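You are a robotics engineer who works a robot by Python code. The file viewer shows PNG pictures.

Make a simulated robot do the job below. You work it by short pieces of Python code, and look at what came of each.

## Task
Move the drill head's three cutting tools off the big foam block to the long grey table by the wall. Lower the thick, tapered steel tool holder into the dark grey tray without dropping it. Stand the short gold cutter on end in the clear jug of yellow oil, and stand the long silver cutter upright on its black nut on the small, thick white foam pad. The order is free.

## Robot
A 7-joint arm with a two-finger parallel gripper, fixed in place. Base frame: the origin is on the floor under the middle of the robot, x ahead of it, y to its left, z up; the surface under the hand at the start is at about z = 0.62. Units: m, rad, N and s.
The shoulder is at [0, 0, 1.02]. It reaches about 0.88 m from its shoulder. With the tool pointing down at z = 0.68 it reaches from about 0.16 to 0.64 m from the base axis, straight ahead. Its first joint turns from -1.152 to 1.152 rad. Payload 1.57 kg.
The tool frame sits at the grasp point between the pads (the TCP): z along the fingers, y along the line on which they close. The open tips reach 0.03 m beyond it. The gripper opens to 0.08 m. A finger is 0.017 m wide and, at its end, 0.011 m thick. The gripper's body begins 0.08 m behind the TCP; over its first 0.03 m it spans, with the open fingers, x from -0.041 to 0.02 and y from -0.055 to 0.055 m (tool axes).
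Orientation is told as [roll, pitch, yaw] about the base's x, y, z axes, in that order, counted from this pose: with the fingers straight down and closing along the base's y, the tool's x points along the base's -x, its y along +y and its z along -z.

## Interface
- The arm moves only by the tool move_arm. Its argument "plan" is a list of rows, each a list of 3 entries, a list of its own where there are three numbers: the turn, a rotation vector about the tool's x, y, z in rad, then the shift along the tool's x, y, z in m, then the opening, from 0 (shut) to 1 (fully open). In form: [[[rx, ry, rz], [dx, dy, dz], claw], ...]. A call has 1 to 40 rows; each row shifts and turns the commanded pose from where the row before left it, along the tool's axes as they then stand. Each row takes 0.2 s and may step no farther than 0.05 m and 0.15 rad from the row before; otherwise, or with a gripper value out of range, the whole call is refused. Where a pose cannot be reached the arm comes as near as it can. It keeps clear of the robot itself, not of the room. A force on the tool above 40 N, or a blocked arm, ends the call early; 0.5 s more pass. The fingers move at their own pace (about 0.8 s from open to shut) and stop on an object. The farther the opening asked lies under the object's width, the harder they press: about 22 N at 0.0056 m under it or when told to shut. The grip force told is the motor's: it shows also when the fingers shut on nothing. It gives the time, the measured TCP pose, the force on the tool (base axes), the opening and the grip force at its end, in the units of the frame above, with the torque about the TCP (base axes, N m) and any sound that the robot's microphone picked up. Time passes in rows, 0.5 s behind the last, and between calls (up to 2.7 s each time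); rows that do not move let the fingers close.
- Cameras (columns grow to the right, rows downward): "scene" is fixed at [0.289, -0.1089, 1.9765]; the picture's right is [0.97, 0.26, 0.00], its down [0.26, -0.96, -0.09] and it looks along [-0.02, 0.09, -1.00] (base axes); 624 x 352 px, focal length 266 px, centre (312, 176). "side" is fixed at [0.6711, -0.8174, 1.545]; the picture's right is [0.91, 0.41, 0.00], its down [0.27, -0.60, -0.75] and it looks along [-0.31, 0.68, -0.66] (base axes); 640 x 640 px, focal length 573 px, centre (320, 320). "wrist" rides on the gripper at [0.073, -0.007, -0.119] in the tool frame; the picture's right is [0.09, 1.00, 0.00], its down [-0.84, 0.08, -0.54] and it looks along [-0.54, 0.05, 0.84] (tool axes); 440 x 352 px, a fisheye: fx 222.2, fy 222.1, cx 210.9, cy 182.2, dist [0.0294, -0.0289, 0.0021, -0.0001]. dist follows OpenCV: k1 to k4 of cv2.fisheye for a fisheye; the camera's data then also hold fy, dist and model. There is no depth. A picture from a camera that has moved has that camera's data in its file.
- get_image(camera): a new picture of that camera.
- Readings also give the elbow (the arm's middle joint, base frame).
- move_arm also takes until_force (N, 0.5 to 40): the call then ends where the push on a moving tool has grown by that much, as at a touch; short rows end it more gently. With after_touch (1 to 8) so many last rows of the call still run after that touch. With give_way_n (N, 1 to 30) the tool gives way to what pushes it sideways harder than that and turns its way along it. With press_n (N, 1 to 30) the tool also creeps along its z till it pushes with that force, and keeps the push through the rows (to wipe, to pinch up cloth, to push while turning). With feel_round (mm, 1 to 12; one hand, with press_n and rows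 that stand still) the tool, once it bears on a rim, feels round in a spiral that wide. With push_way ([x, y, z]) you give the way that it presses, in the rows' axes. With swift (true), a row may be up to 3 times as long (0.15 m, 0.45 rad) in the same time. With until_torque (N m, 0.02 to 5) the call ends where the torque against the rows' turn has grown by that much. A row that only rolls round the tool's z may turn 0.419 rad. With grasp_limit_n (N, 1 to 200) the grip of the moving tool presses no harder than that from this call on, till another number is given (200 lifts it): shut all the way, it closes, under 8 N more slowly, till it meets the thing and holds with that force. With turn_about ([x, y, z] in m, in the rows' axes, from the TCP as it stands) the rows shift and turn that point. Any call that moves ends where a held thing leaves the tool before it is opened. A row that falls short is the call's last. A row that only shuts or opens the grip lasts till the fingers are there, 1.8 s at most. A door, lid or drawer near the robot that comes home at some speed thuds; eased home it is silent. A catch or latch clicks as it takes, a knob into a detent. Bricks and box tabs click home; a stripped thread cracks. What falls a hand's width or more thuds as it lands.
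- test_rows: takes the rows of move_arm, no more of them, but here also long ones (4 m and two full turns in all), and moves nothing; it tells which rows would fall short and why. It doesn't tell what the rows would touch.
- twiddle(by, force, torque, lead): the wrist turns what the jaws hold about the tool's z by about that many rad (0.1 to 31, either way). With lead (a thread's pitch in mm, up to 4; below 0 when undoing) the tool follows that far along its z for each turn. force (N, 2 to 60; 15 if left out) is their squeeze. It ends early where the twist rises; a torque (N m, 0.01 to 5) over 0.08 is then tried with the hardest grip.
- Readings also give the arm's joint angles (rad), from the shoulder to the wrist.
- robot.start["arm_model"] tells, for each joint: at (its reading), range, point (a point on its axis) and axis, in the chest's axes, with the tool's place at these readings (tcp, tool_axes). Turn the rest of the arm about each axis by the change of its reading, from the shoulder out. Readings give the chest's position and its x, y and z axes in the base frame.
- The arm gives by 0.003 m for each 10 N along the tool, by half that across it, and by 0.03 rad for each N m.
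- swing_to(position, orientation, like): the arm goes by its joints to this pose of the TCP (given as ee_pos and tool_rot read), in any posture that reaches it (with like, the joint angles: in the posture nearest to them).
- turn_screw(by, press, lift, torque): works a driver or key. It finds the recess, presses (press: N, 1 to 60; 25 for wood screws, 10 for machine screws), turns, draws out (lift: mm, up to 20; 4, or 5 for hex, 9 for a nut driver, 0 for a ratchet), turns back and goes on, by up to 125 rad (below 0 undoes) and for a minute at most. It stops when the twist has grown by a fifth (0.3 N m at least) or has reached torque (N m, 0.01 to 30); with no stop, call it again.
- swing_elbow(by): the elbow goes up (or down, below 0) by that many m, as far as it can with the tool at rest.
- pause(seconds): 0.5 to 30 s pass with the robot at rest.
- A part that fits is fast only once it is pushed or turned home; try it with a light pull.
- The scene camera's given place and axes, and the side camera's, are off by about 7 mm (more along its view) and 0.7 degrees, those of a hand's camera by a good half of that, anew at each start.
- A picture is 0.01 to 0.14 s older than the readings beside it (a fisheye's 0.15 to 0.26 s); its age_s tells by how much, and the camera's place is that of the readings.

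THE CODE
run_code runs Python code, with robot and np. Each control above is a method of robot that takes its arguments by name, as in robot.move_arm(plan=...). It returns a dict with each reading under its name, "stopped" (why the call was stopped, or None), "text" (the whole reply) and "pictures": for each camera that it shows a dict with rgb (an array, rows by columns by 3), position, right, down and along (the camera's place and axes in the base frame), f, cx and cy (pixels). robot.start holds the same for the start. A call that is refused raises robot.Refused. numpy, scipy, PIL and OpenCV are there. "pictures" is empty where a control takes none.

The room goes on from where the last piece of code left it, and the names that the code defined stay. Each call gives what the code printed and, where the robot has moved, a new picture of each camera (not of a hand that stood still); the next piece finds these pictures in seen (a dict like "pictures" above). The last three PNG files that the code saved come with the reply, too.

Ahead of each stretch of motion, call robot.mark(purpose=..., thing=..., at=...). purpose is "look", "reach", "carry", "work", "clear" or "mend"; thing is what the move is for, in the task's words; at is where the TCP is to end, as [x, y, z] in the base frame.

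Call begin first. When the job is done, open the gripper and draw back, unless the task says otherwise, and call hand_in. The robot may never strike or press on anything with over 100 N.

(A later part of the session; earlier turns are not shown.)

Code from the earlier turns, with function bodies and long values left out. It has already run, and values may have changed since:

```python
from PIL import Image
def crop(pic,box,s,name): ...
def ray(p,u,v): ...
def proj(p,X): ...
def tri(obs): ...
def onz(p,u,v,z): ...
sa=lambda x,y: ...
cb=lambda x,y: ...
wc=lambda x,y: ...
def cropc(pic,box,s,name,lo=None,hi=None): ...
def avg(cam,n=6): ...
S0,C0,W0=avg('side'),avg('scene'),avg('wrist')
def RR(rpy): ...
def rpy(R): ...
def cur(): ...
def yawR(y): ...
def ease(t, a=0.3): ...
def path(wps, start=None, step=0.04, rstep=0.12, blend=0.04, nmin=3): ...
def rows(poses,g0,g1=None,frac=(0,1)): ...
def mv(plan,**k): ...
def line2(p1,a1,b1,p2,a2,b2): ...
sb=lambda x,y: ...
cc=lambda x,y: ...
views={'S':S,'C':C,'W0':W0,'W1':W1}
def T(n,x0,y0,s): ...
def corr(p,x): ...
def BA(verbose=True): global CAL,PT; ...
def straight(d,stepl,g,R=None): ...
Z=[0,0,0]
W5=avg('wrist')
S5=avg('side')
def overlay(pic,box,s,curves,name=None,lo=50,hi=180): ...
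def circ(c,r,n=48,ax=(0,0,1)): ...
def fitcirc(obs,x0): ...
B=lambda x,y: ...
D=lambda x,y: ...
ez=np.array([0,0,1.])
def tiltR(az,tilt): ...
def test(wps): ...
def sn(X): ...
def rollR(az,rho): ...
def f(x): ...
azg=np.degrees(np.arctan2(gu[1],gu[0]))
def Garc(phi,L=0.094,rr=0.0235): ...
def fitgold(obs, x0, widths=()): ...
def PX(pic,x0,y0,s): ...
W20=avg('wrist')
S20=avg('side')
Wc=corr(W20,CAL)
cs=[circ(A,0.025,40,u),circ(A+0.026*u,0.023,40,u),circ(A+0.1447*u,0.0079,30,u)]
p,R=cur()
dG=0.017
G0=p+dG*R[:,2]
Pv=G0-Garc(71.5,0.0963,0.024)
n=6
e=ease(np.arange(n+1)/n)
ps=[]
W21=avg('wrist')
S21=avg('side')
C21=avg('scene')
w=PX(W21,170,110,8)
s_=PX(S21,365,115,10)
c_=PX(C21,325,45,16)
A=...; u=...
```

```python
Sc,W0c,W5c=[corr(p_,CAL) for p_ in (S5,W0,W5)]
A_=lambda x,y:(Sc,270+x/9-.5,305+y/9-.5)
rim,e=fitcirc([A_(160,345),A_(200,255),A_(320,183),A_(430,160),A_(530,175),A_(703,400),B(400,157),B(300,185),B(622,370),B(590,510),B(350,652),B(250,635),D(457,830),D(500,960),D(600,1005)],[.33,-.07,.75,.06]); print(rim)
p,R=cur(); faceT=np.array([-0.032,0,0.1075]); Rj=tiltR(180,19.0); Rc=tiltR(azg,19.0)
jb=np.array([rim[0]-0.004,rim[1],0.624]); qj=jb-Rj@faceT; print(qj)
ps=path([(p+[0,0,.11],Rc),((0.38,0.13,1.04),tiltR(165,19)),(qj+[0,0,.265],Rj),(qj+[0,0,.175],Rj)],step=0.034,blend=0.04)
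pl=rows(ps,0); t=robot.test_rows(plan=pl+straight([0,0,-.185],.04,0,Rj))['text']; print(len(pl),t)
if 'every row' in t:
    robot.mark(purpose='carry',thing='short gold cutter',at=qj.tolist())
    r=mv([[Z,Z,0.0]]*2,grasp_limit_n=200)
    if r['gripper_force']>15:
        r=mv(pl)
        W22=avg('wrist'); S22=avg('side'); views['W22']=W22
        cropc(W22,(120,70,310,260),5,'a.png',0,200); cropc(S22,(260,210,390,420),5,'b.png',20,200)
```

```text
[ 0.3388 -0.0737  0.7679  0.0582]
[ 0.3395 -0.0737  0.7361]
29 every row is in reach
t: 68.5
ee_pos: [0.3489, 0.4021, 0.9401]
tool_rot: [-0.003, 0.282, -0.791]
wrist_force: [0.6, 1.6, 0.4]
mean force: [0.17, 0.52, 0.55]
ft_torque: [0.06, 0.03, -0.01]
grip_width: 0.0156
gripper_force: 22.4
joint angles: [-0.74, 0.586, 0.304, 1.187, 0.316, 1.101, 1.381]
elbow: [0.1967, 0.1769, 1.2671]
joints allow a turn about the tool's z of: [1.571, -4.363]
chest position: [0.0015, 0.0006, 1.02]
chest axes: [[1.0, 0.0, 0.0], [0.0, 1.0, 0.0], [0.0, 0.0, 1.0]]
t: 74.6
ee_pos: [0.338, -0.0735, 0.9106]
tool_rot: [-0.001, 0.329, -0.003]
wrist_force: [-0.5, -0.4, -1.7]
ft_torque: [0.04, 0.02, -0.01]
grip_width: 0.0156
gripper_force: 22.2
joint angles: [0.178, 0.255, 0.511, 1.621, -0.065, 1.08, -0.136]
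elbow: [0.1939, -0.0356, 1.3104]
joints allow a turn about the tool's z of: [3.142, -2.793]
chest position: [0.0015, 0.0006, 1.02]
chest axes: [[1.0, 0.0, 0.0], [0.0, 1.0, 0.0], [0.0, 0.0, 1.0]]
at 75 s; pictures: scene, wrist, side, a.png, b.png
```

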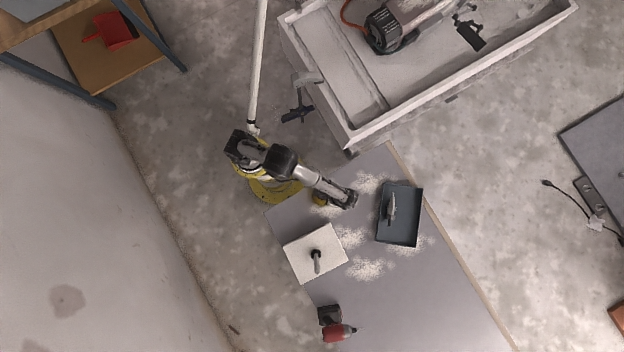

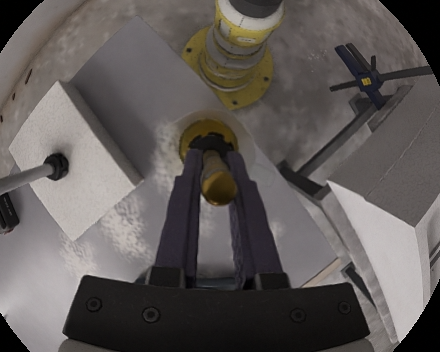

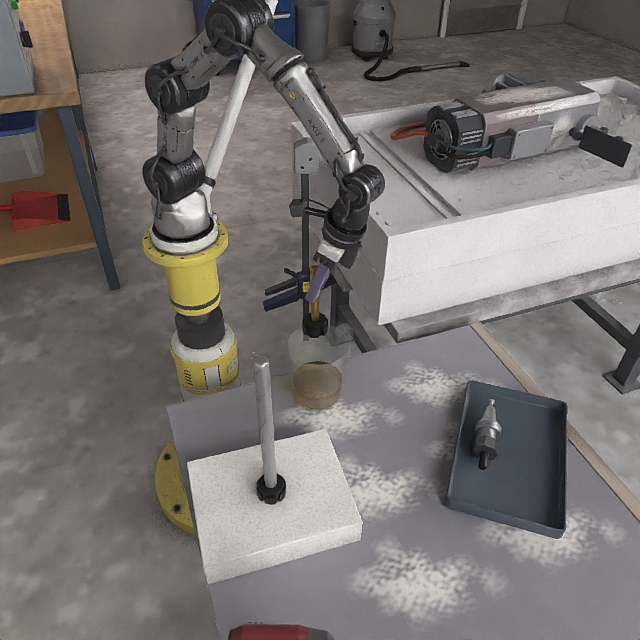

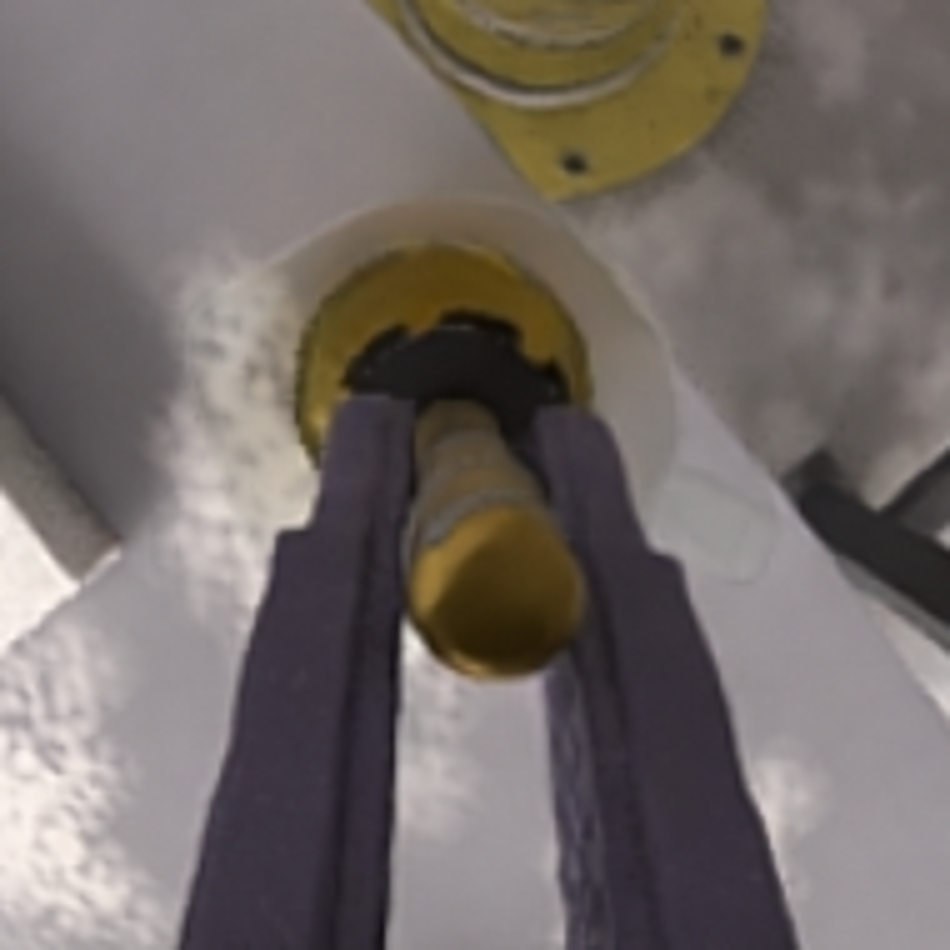

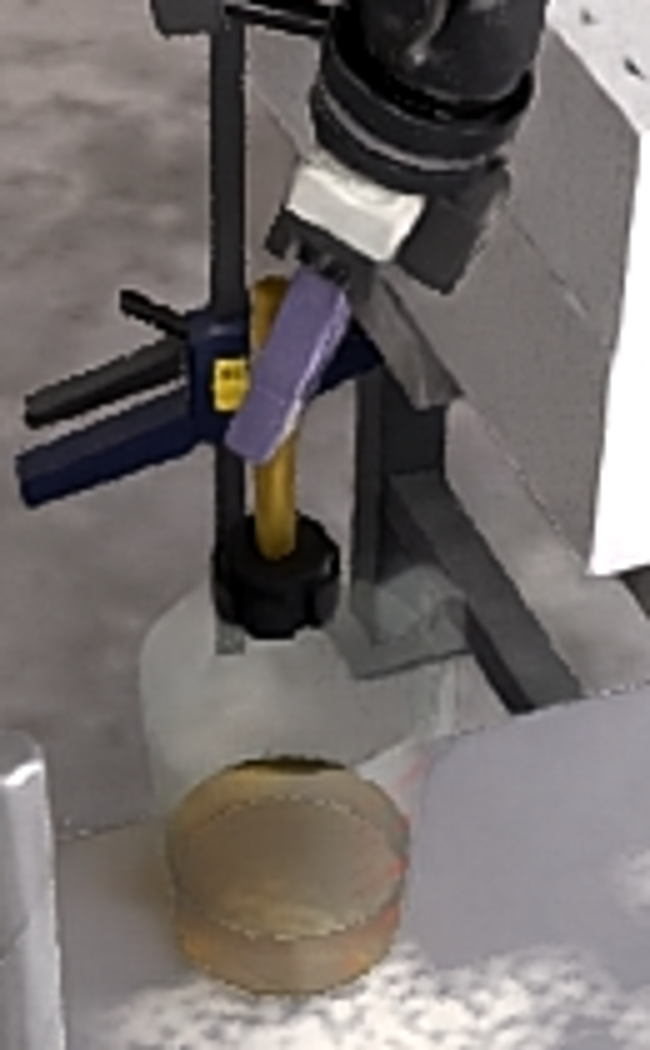

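```python
w=PX(W22,120,70,5); s_=PX(S22,260,210,5)
A,u=fitgold([(*w(497,590),0.1447,.5),(*w(457,425),0.015,.7),(*s_(278,572),0.013,.5),(*s_(268,290),0.1447,.7)],[-0.03,0,0.11,0.3,0])
Wc=corr(W22,CAL)
overlay(Wc,(120,70,310,260),5,[circ(rim[:3],rim[3]),circ([rim[0],rim[1],.6655],.050)],'a.png',40,180)
```

```text
face [ 0.3324 -0.0729  0.8009] dir [-0.0119  0.0015  0.9999] elev 89.31271663983486 tool [-0.0302  0.0007  0.1056] [19.5327  0.0277] res [-0.1 -0.3  0.1  0.7 -0.9 -0.3  1.7 -0. ]
 z 0.03 s 0.0803 xy [-0.0034  0.0007]
 z 0.02 s 0.0909 xy [0.0002 0.0007]
 z 0.01 s 0.1015 xy [0.0037 0.0007]
 z 0.0 s 0.1121 xy [0.0073 0.0007]
 z -0.01 s 0.1227 xy [0.0108 0.0007]
at 75 s; pictures: a.png
```

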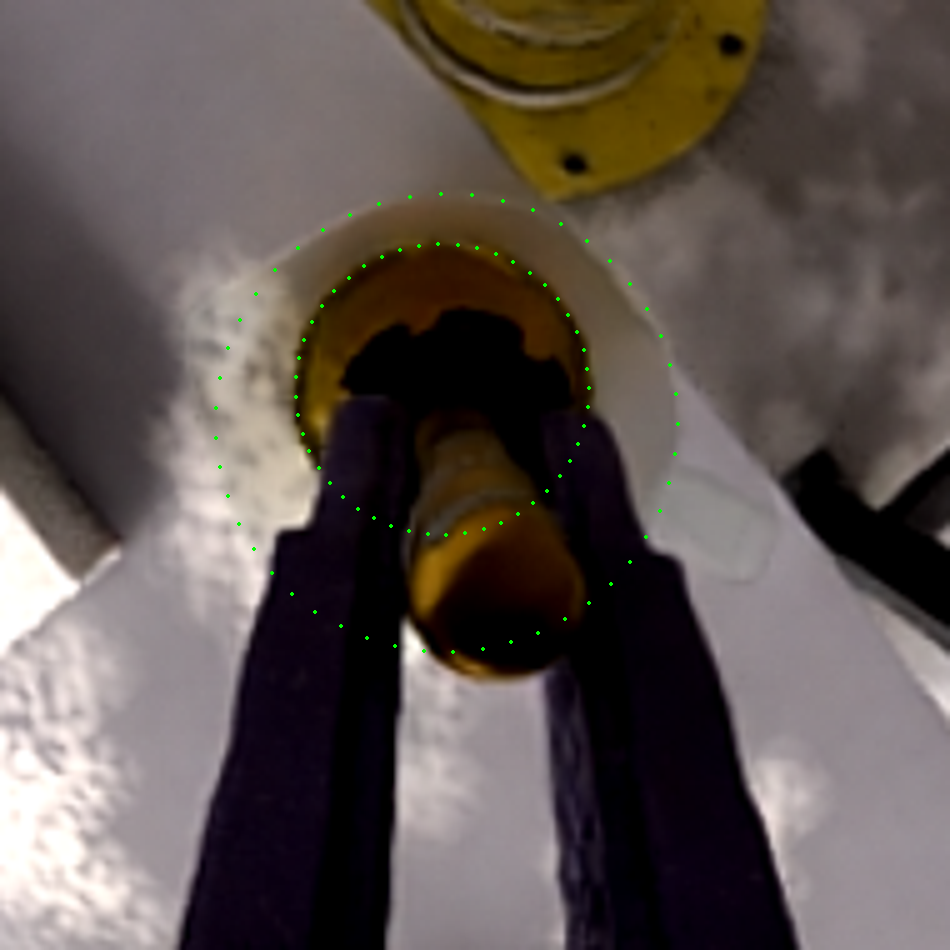

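```python
p,R=cur()
r=mv(rows(path([(p+[0.002,-0.0005,-0.155],R)],step=0.014),0))
if r['stopped'] is None and abs(r['wrist_force'][2]+2)<2.5:
    r=mv(straight([0,0,-0.03],0.0015,0),until_force=2.5)
W23=avg('wrist'); S23=avg('side')
cropc(W23,(60,20,380,320),3,'a.png',0,200); cropc(S23,(260,290,390,420),8,'b.png',20,200)
```

```text
t: 78.0
ee_pos: [0.3396, -0.0752, 0.7565]
tool_rot: [-0.001, 0.329, -0.003]
wrist_force: [-0.1, 0.2, -2.2]
ft_torque: [0.02, -0.02, 0.01]
grip_width: 0.0156
gripper_force: 21.0
joint angles: [0.18, 0.525, 0.674, 1.532, -0.086, 0.737, -0.105]
elbow: [0.2715, -0.0469, 1.2219]
joints allow a turn about the tool's z of: [2.967, -2.793]
chest position: [0.0015, 0.0006, 1.02]
chest axes: [[1.0, 0.0, 0.0], [0.0, 1.0, 0.0], [0.0, 0.0, 1.0]]
t: 81.9
ee_pos: [0.3407, -0.0751, 0.7352]
tool_rot: [-0.001, 0.329, -0.003]
wrist_force: [0.3, 0.1, -0.8]
ft_torque: [0.01, 0.01, -0.01]
grip_width: 0.0156
gripper_force: 21.6
joint angles: [0.18, 0.576, 0.689, 1.503, -0.089, 0.7, -0.098]
elbow: [0.2835, -0.0527, 1.2033]
joints allow a turn about the tool's z of: [2.967, -2.793]
chest position: [0.0015, 0.0006, 1.02]
chest axes: [[1.0, 0.0, 0.0], [0.0, 1.0, 0.0], [0.0, 0.0, 1.0]]
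stopped in row 17: the force on the tool changed by as much as was asked; the commanded pose now lies on the row's line, as far along as the tool got
at 82 s; pictures: scene, wrist, side, a.png, b.png
```

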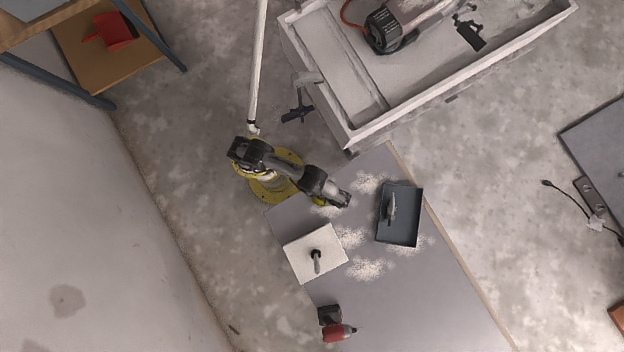

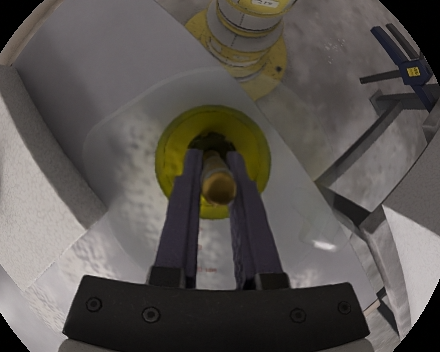

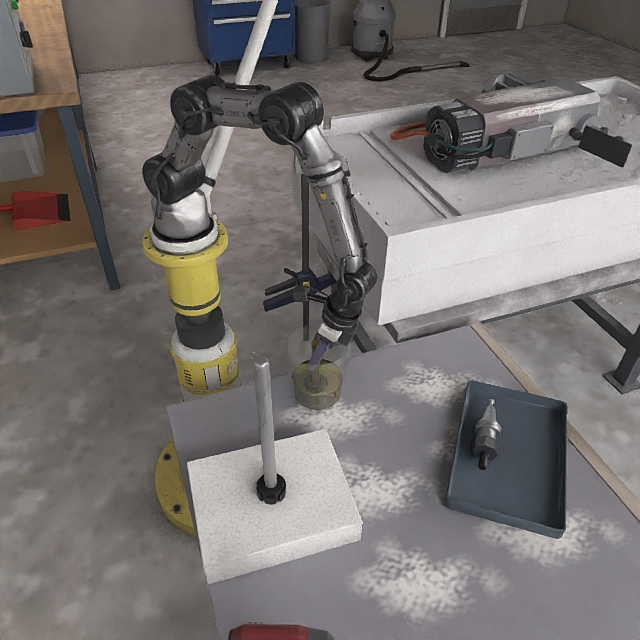

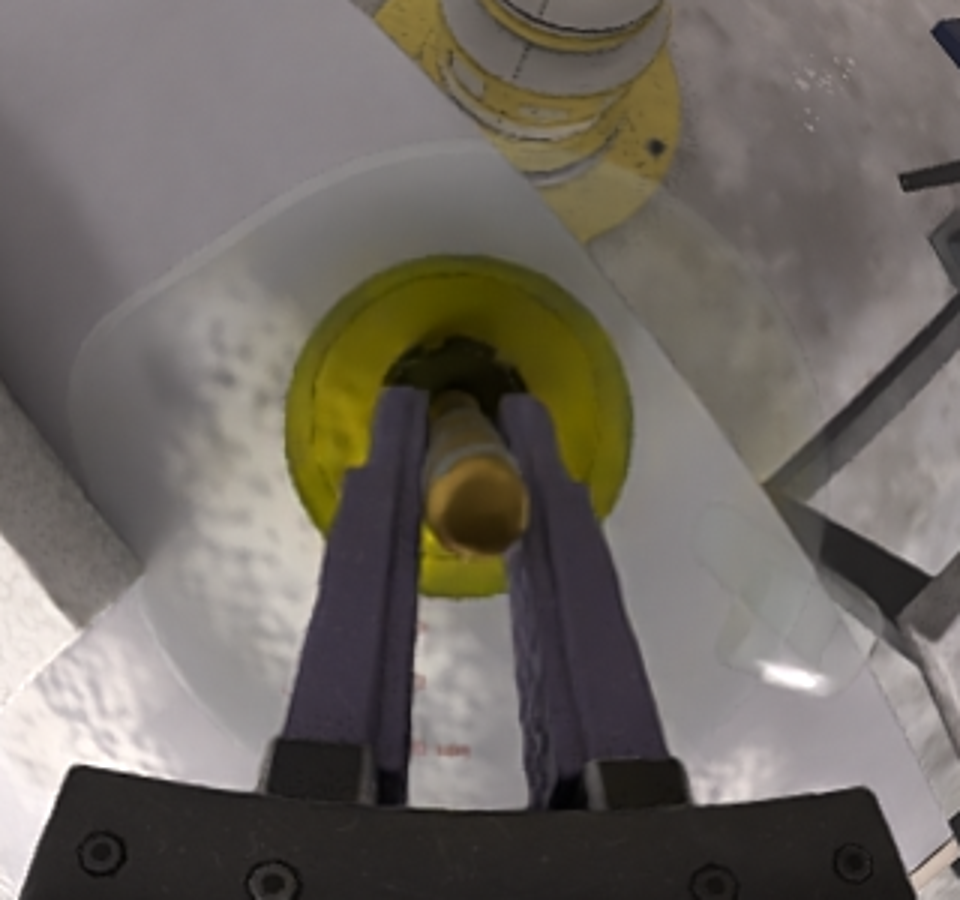

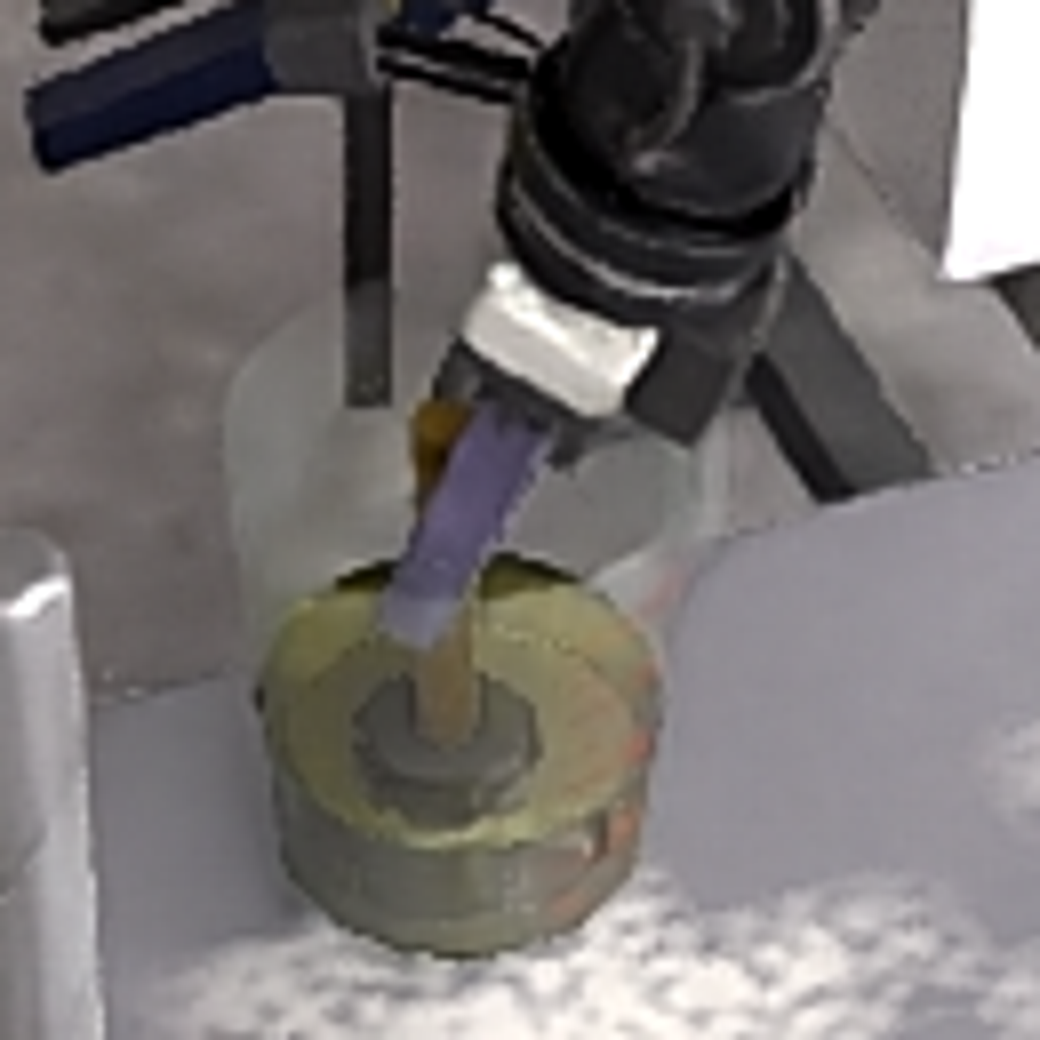

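```python
p,R=cur(); end=p+[0.03,0.01,0.25]
robot.mark(purpose='clear',thing='short gold cutter',at=end.tolist())
ps=path([(p+[0,0,.12],R),(end,tiltR(180,8))],step=0.03,blend=0.03)
pl=rows(ps,0.4)
for row,(q_,Q_) in zip(pl,ps[1:]): row[2]=float(0.4+0.6*np.clip((q_[2]-p[2]-0.15)/0.08,0,1))
r=mv([[Z,Z,0.2],[Z,Z,0.28],[Z,Z,0.4]]+pl)
W24=avg('wrist'); S24=avg('side'); C24=avg('scene')
cropc(W24,(0,0,440,352),3,'a.png',0,220); cropc(S24,(160,290,600,620),3,'b.png',0,240)
d=np.abs(S24['rgb']-S0['rgb']).max(2); Image.fromarray(np.clip(d*4,0,255).astype(np.uint8)).save('c.png')
```

```text
t: 85.8
ee_pos: [0.3705, -0.0638, 0.9846]
tool_rot: [0.0, 0.14, -0.002]
wrist_force: [0.2, 1.1, -0.2]
ft_torque: [0.0, -0.04, -0.02]
grip_width: 0.0798
gripper_force: 0.1
joint angles: [0.159, 0.14, 0.433, 1.595, -0.024, 1.112, -0.143]
elbow: [0.1485, -0.0239, 1.3422]
joints allow a turn about the tool's z of: [3.142, -2.793]
chest position: [0.0015, 0.0006, 1.02]
chest axes: [[1.0, 0.0, 0.0], [0.0, 1.0, 0.0], [0.0, 0.0, 1.0]]
at 86 s; pictures: scene, wrist, side, a.png, b.png, c.png
```

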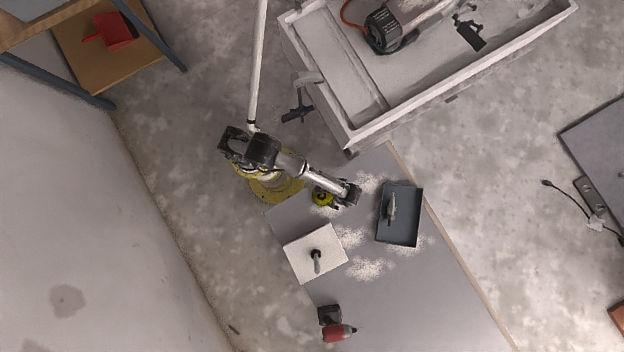

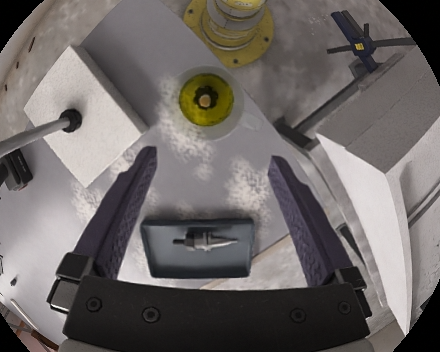

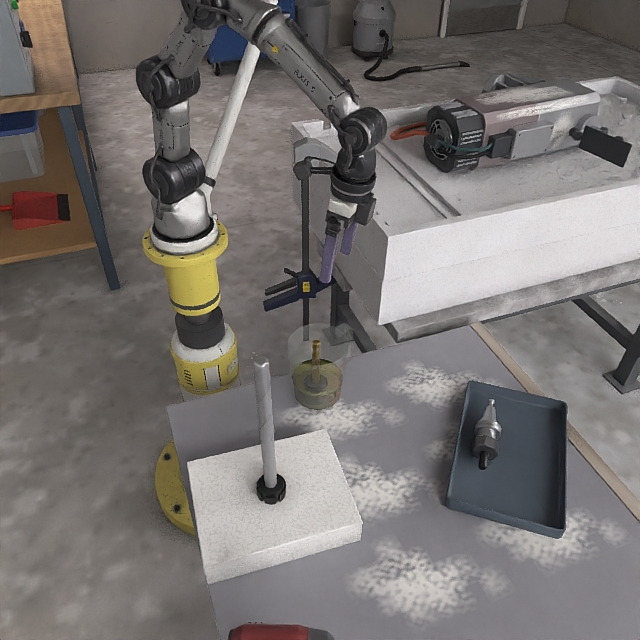

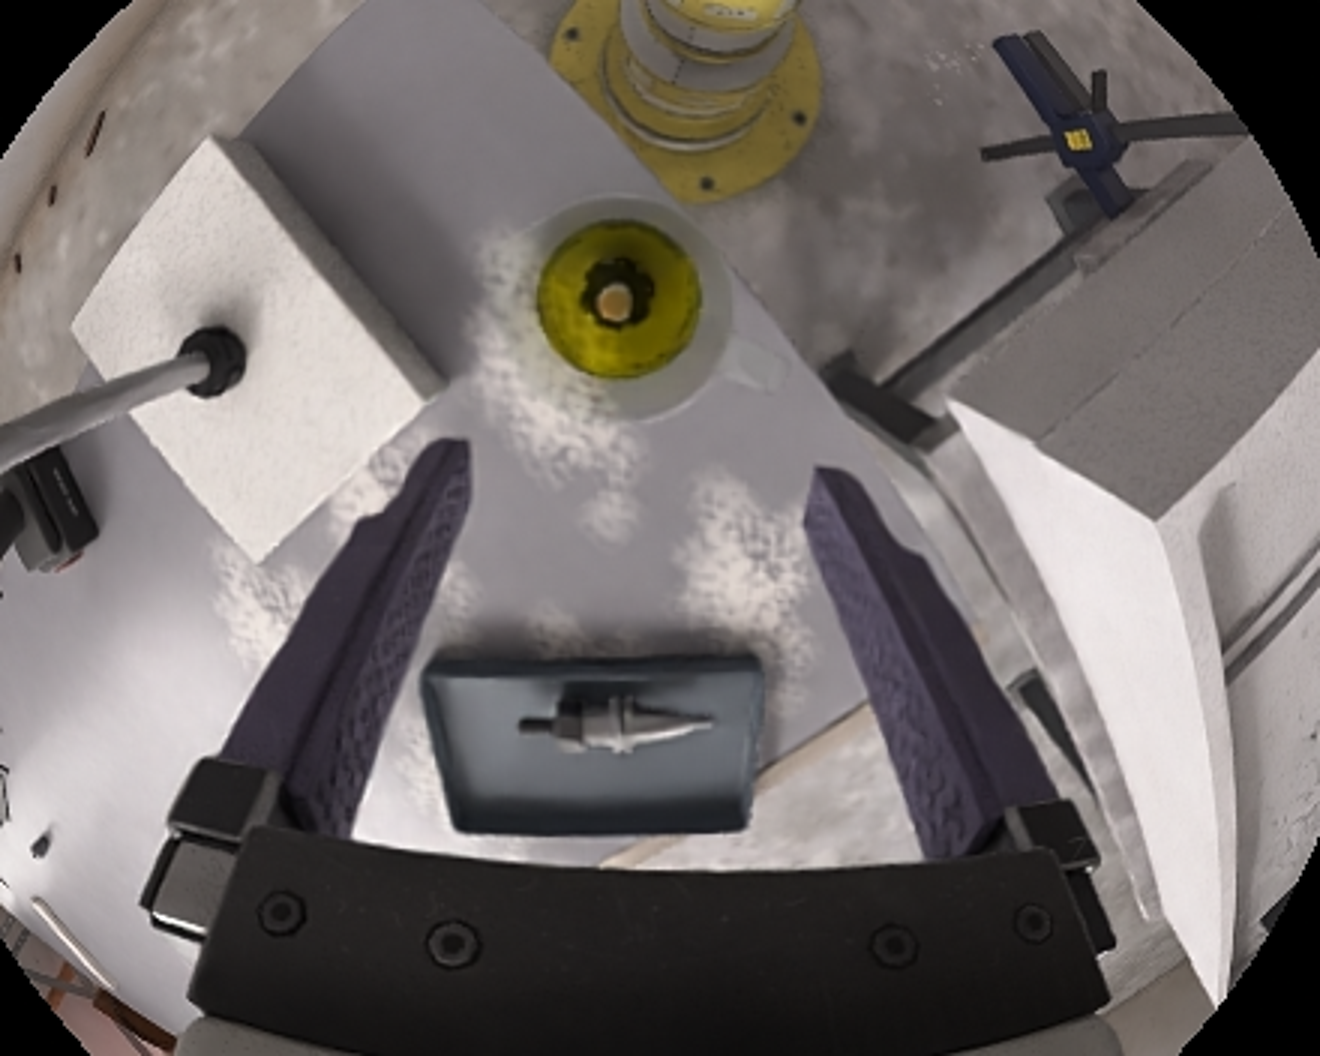

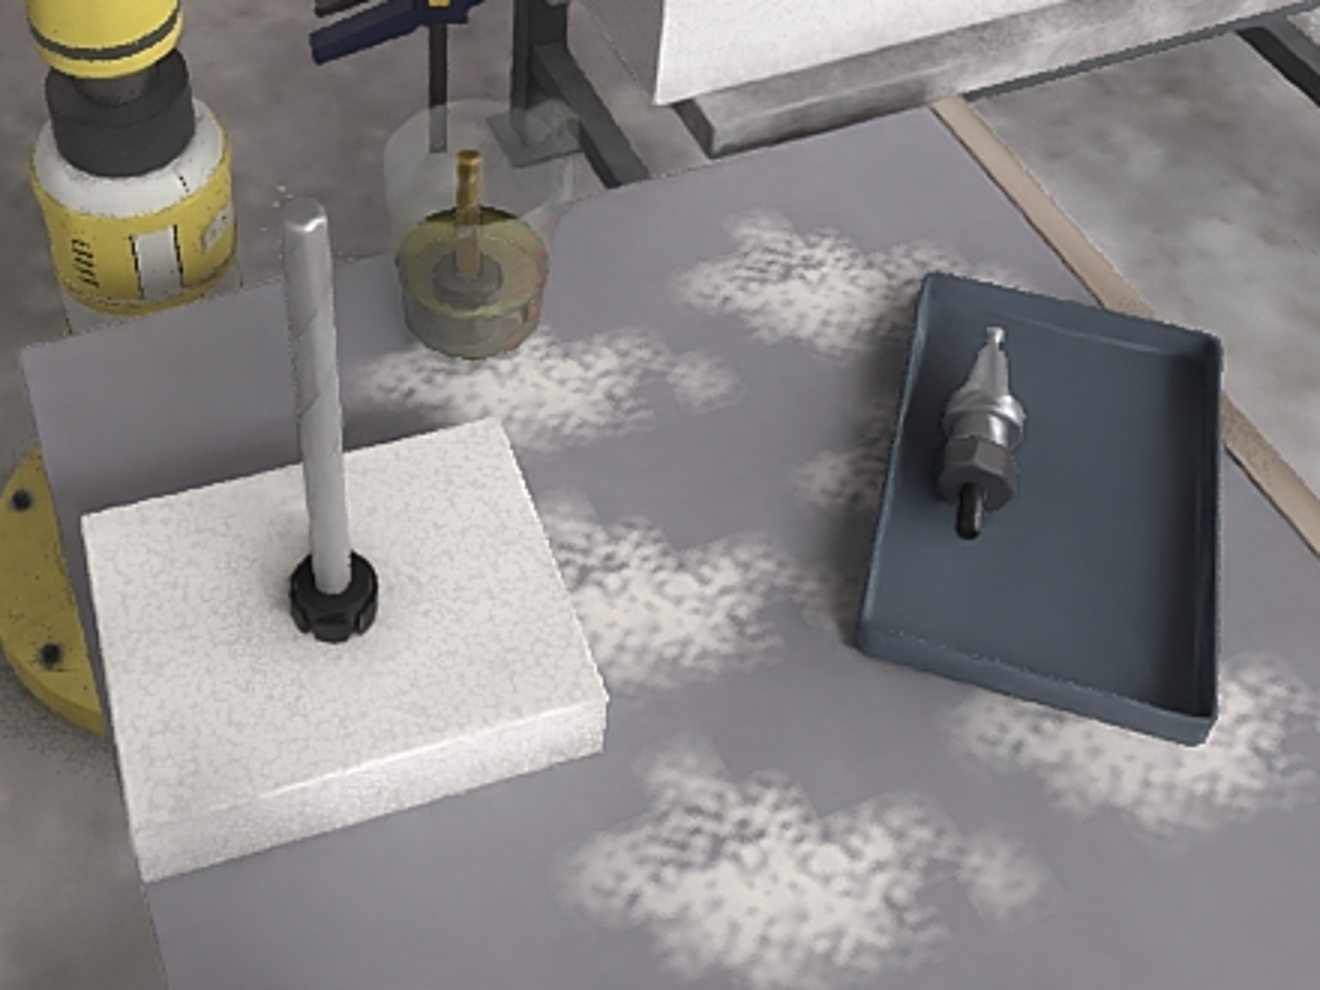

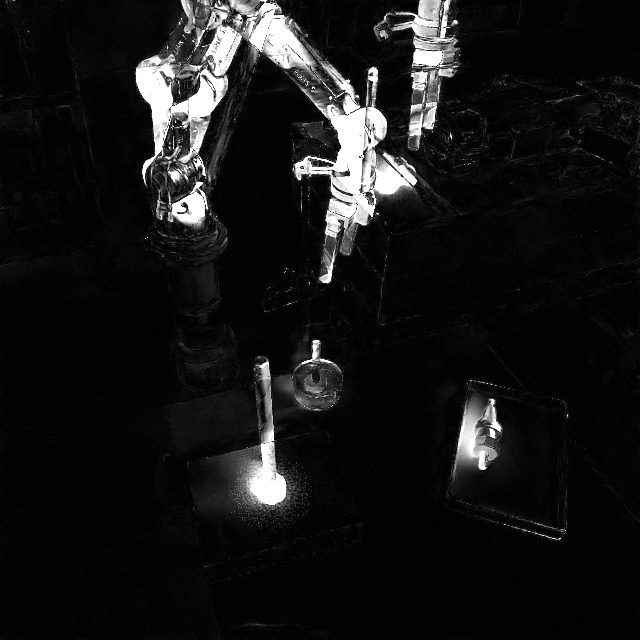

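Request:
hand_in()

```text
Handed in.
```

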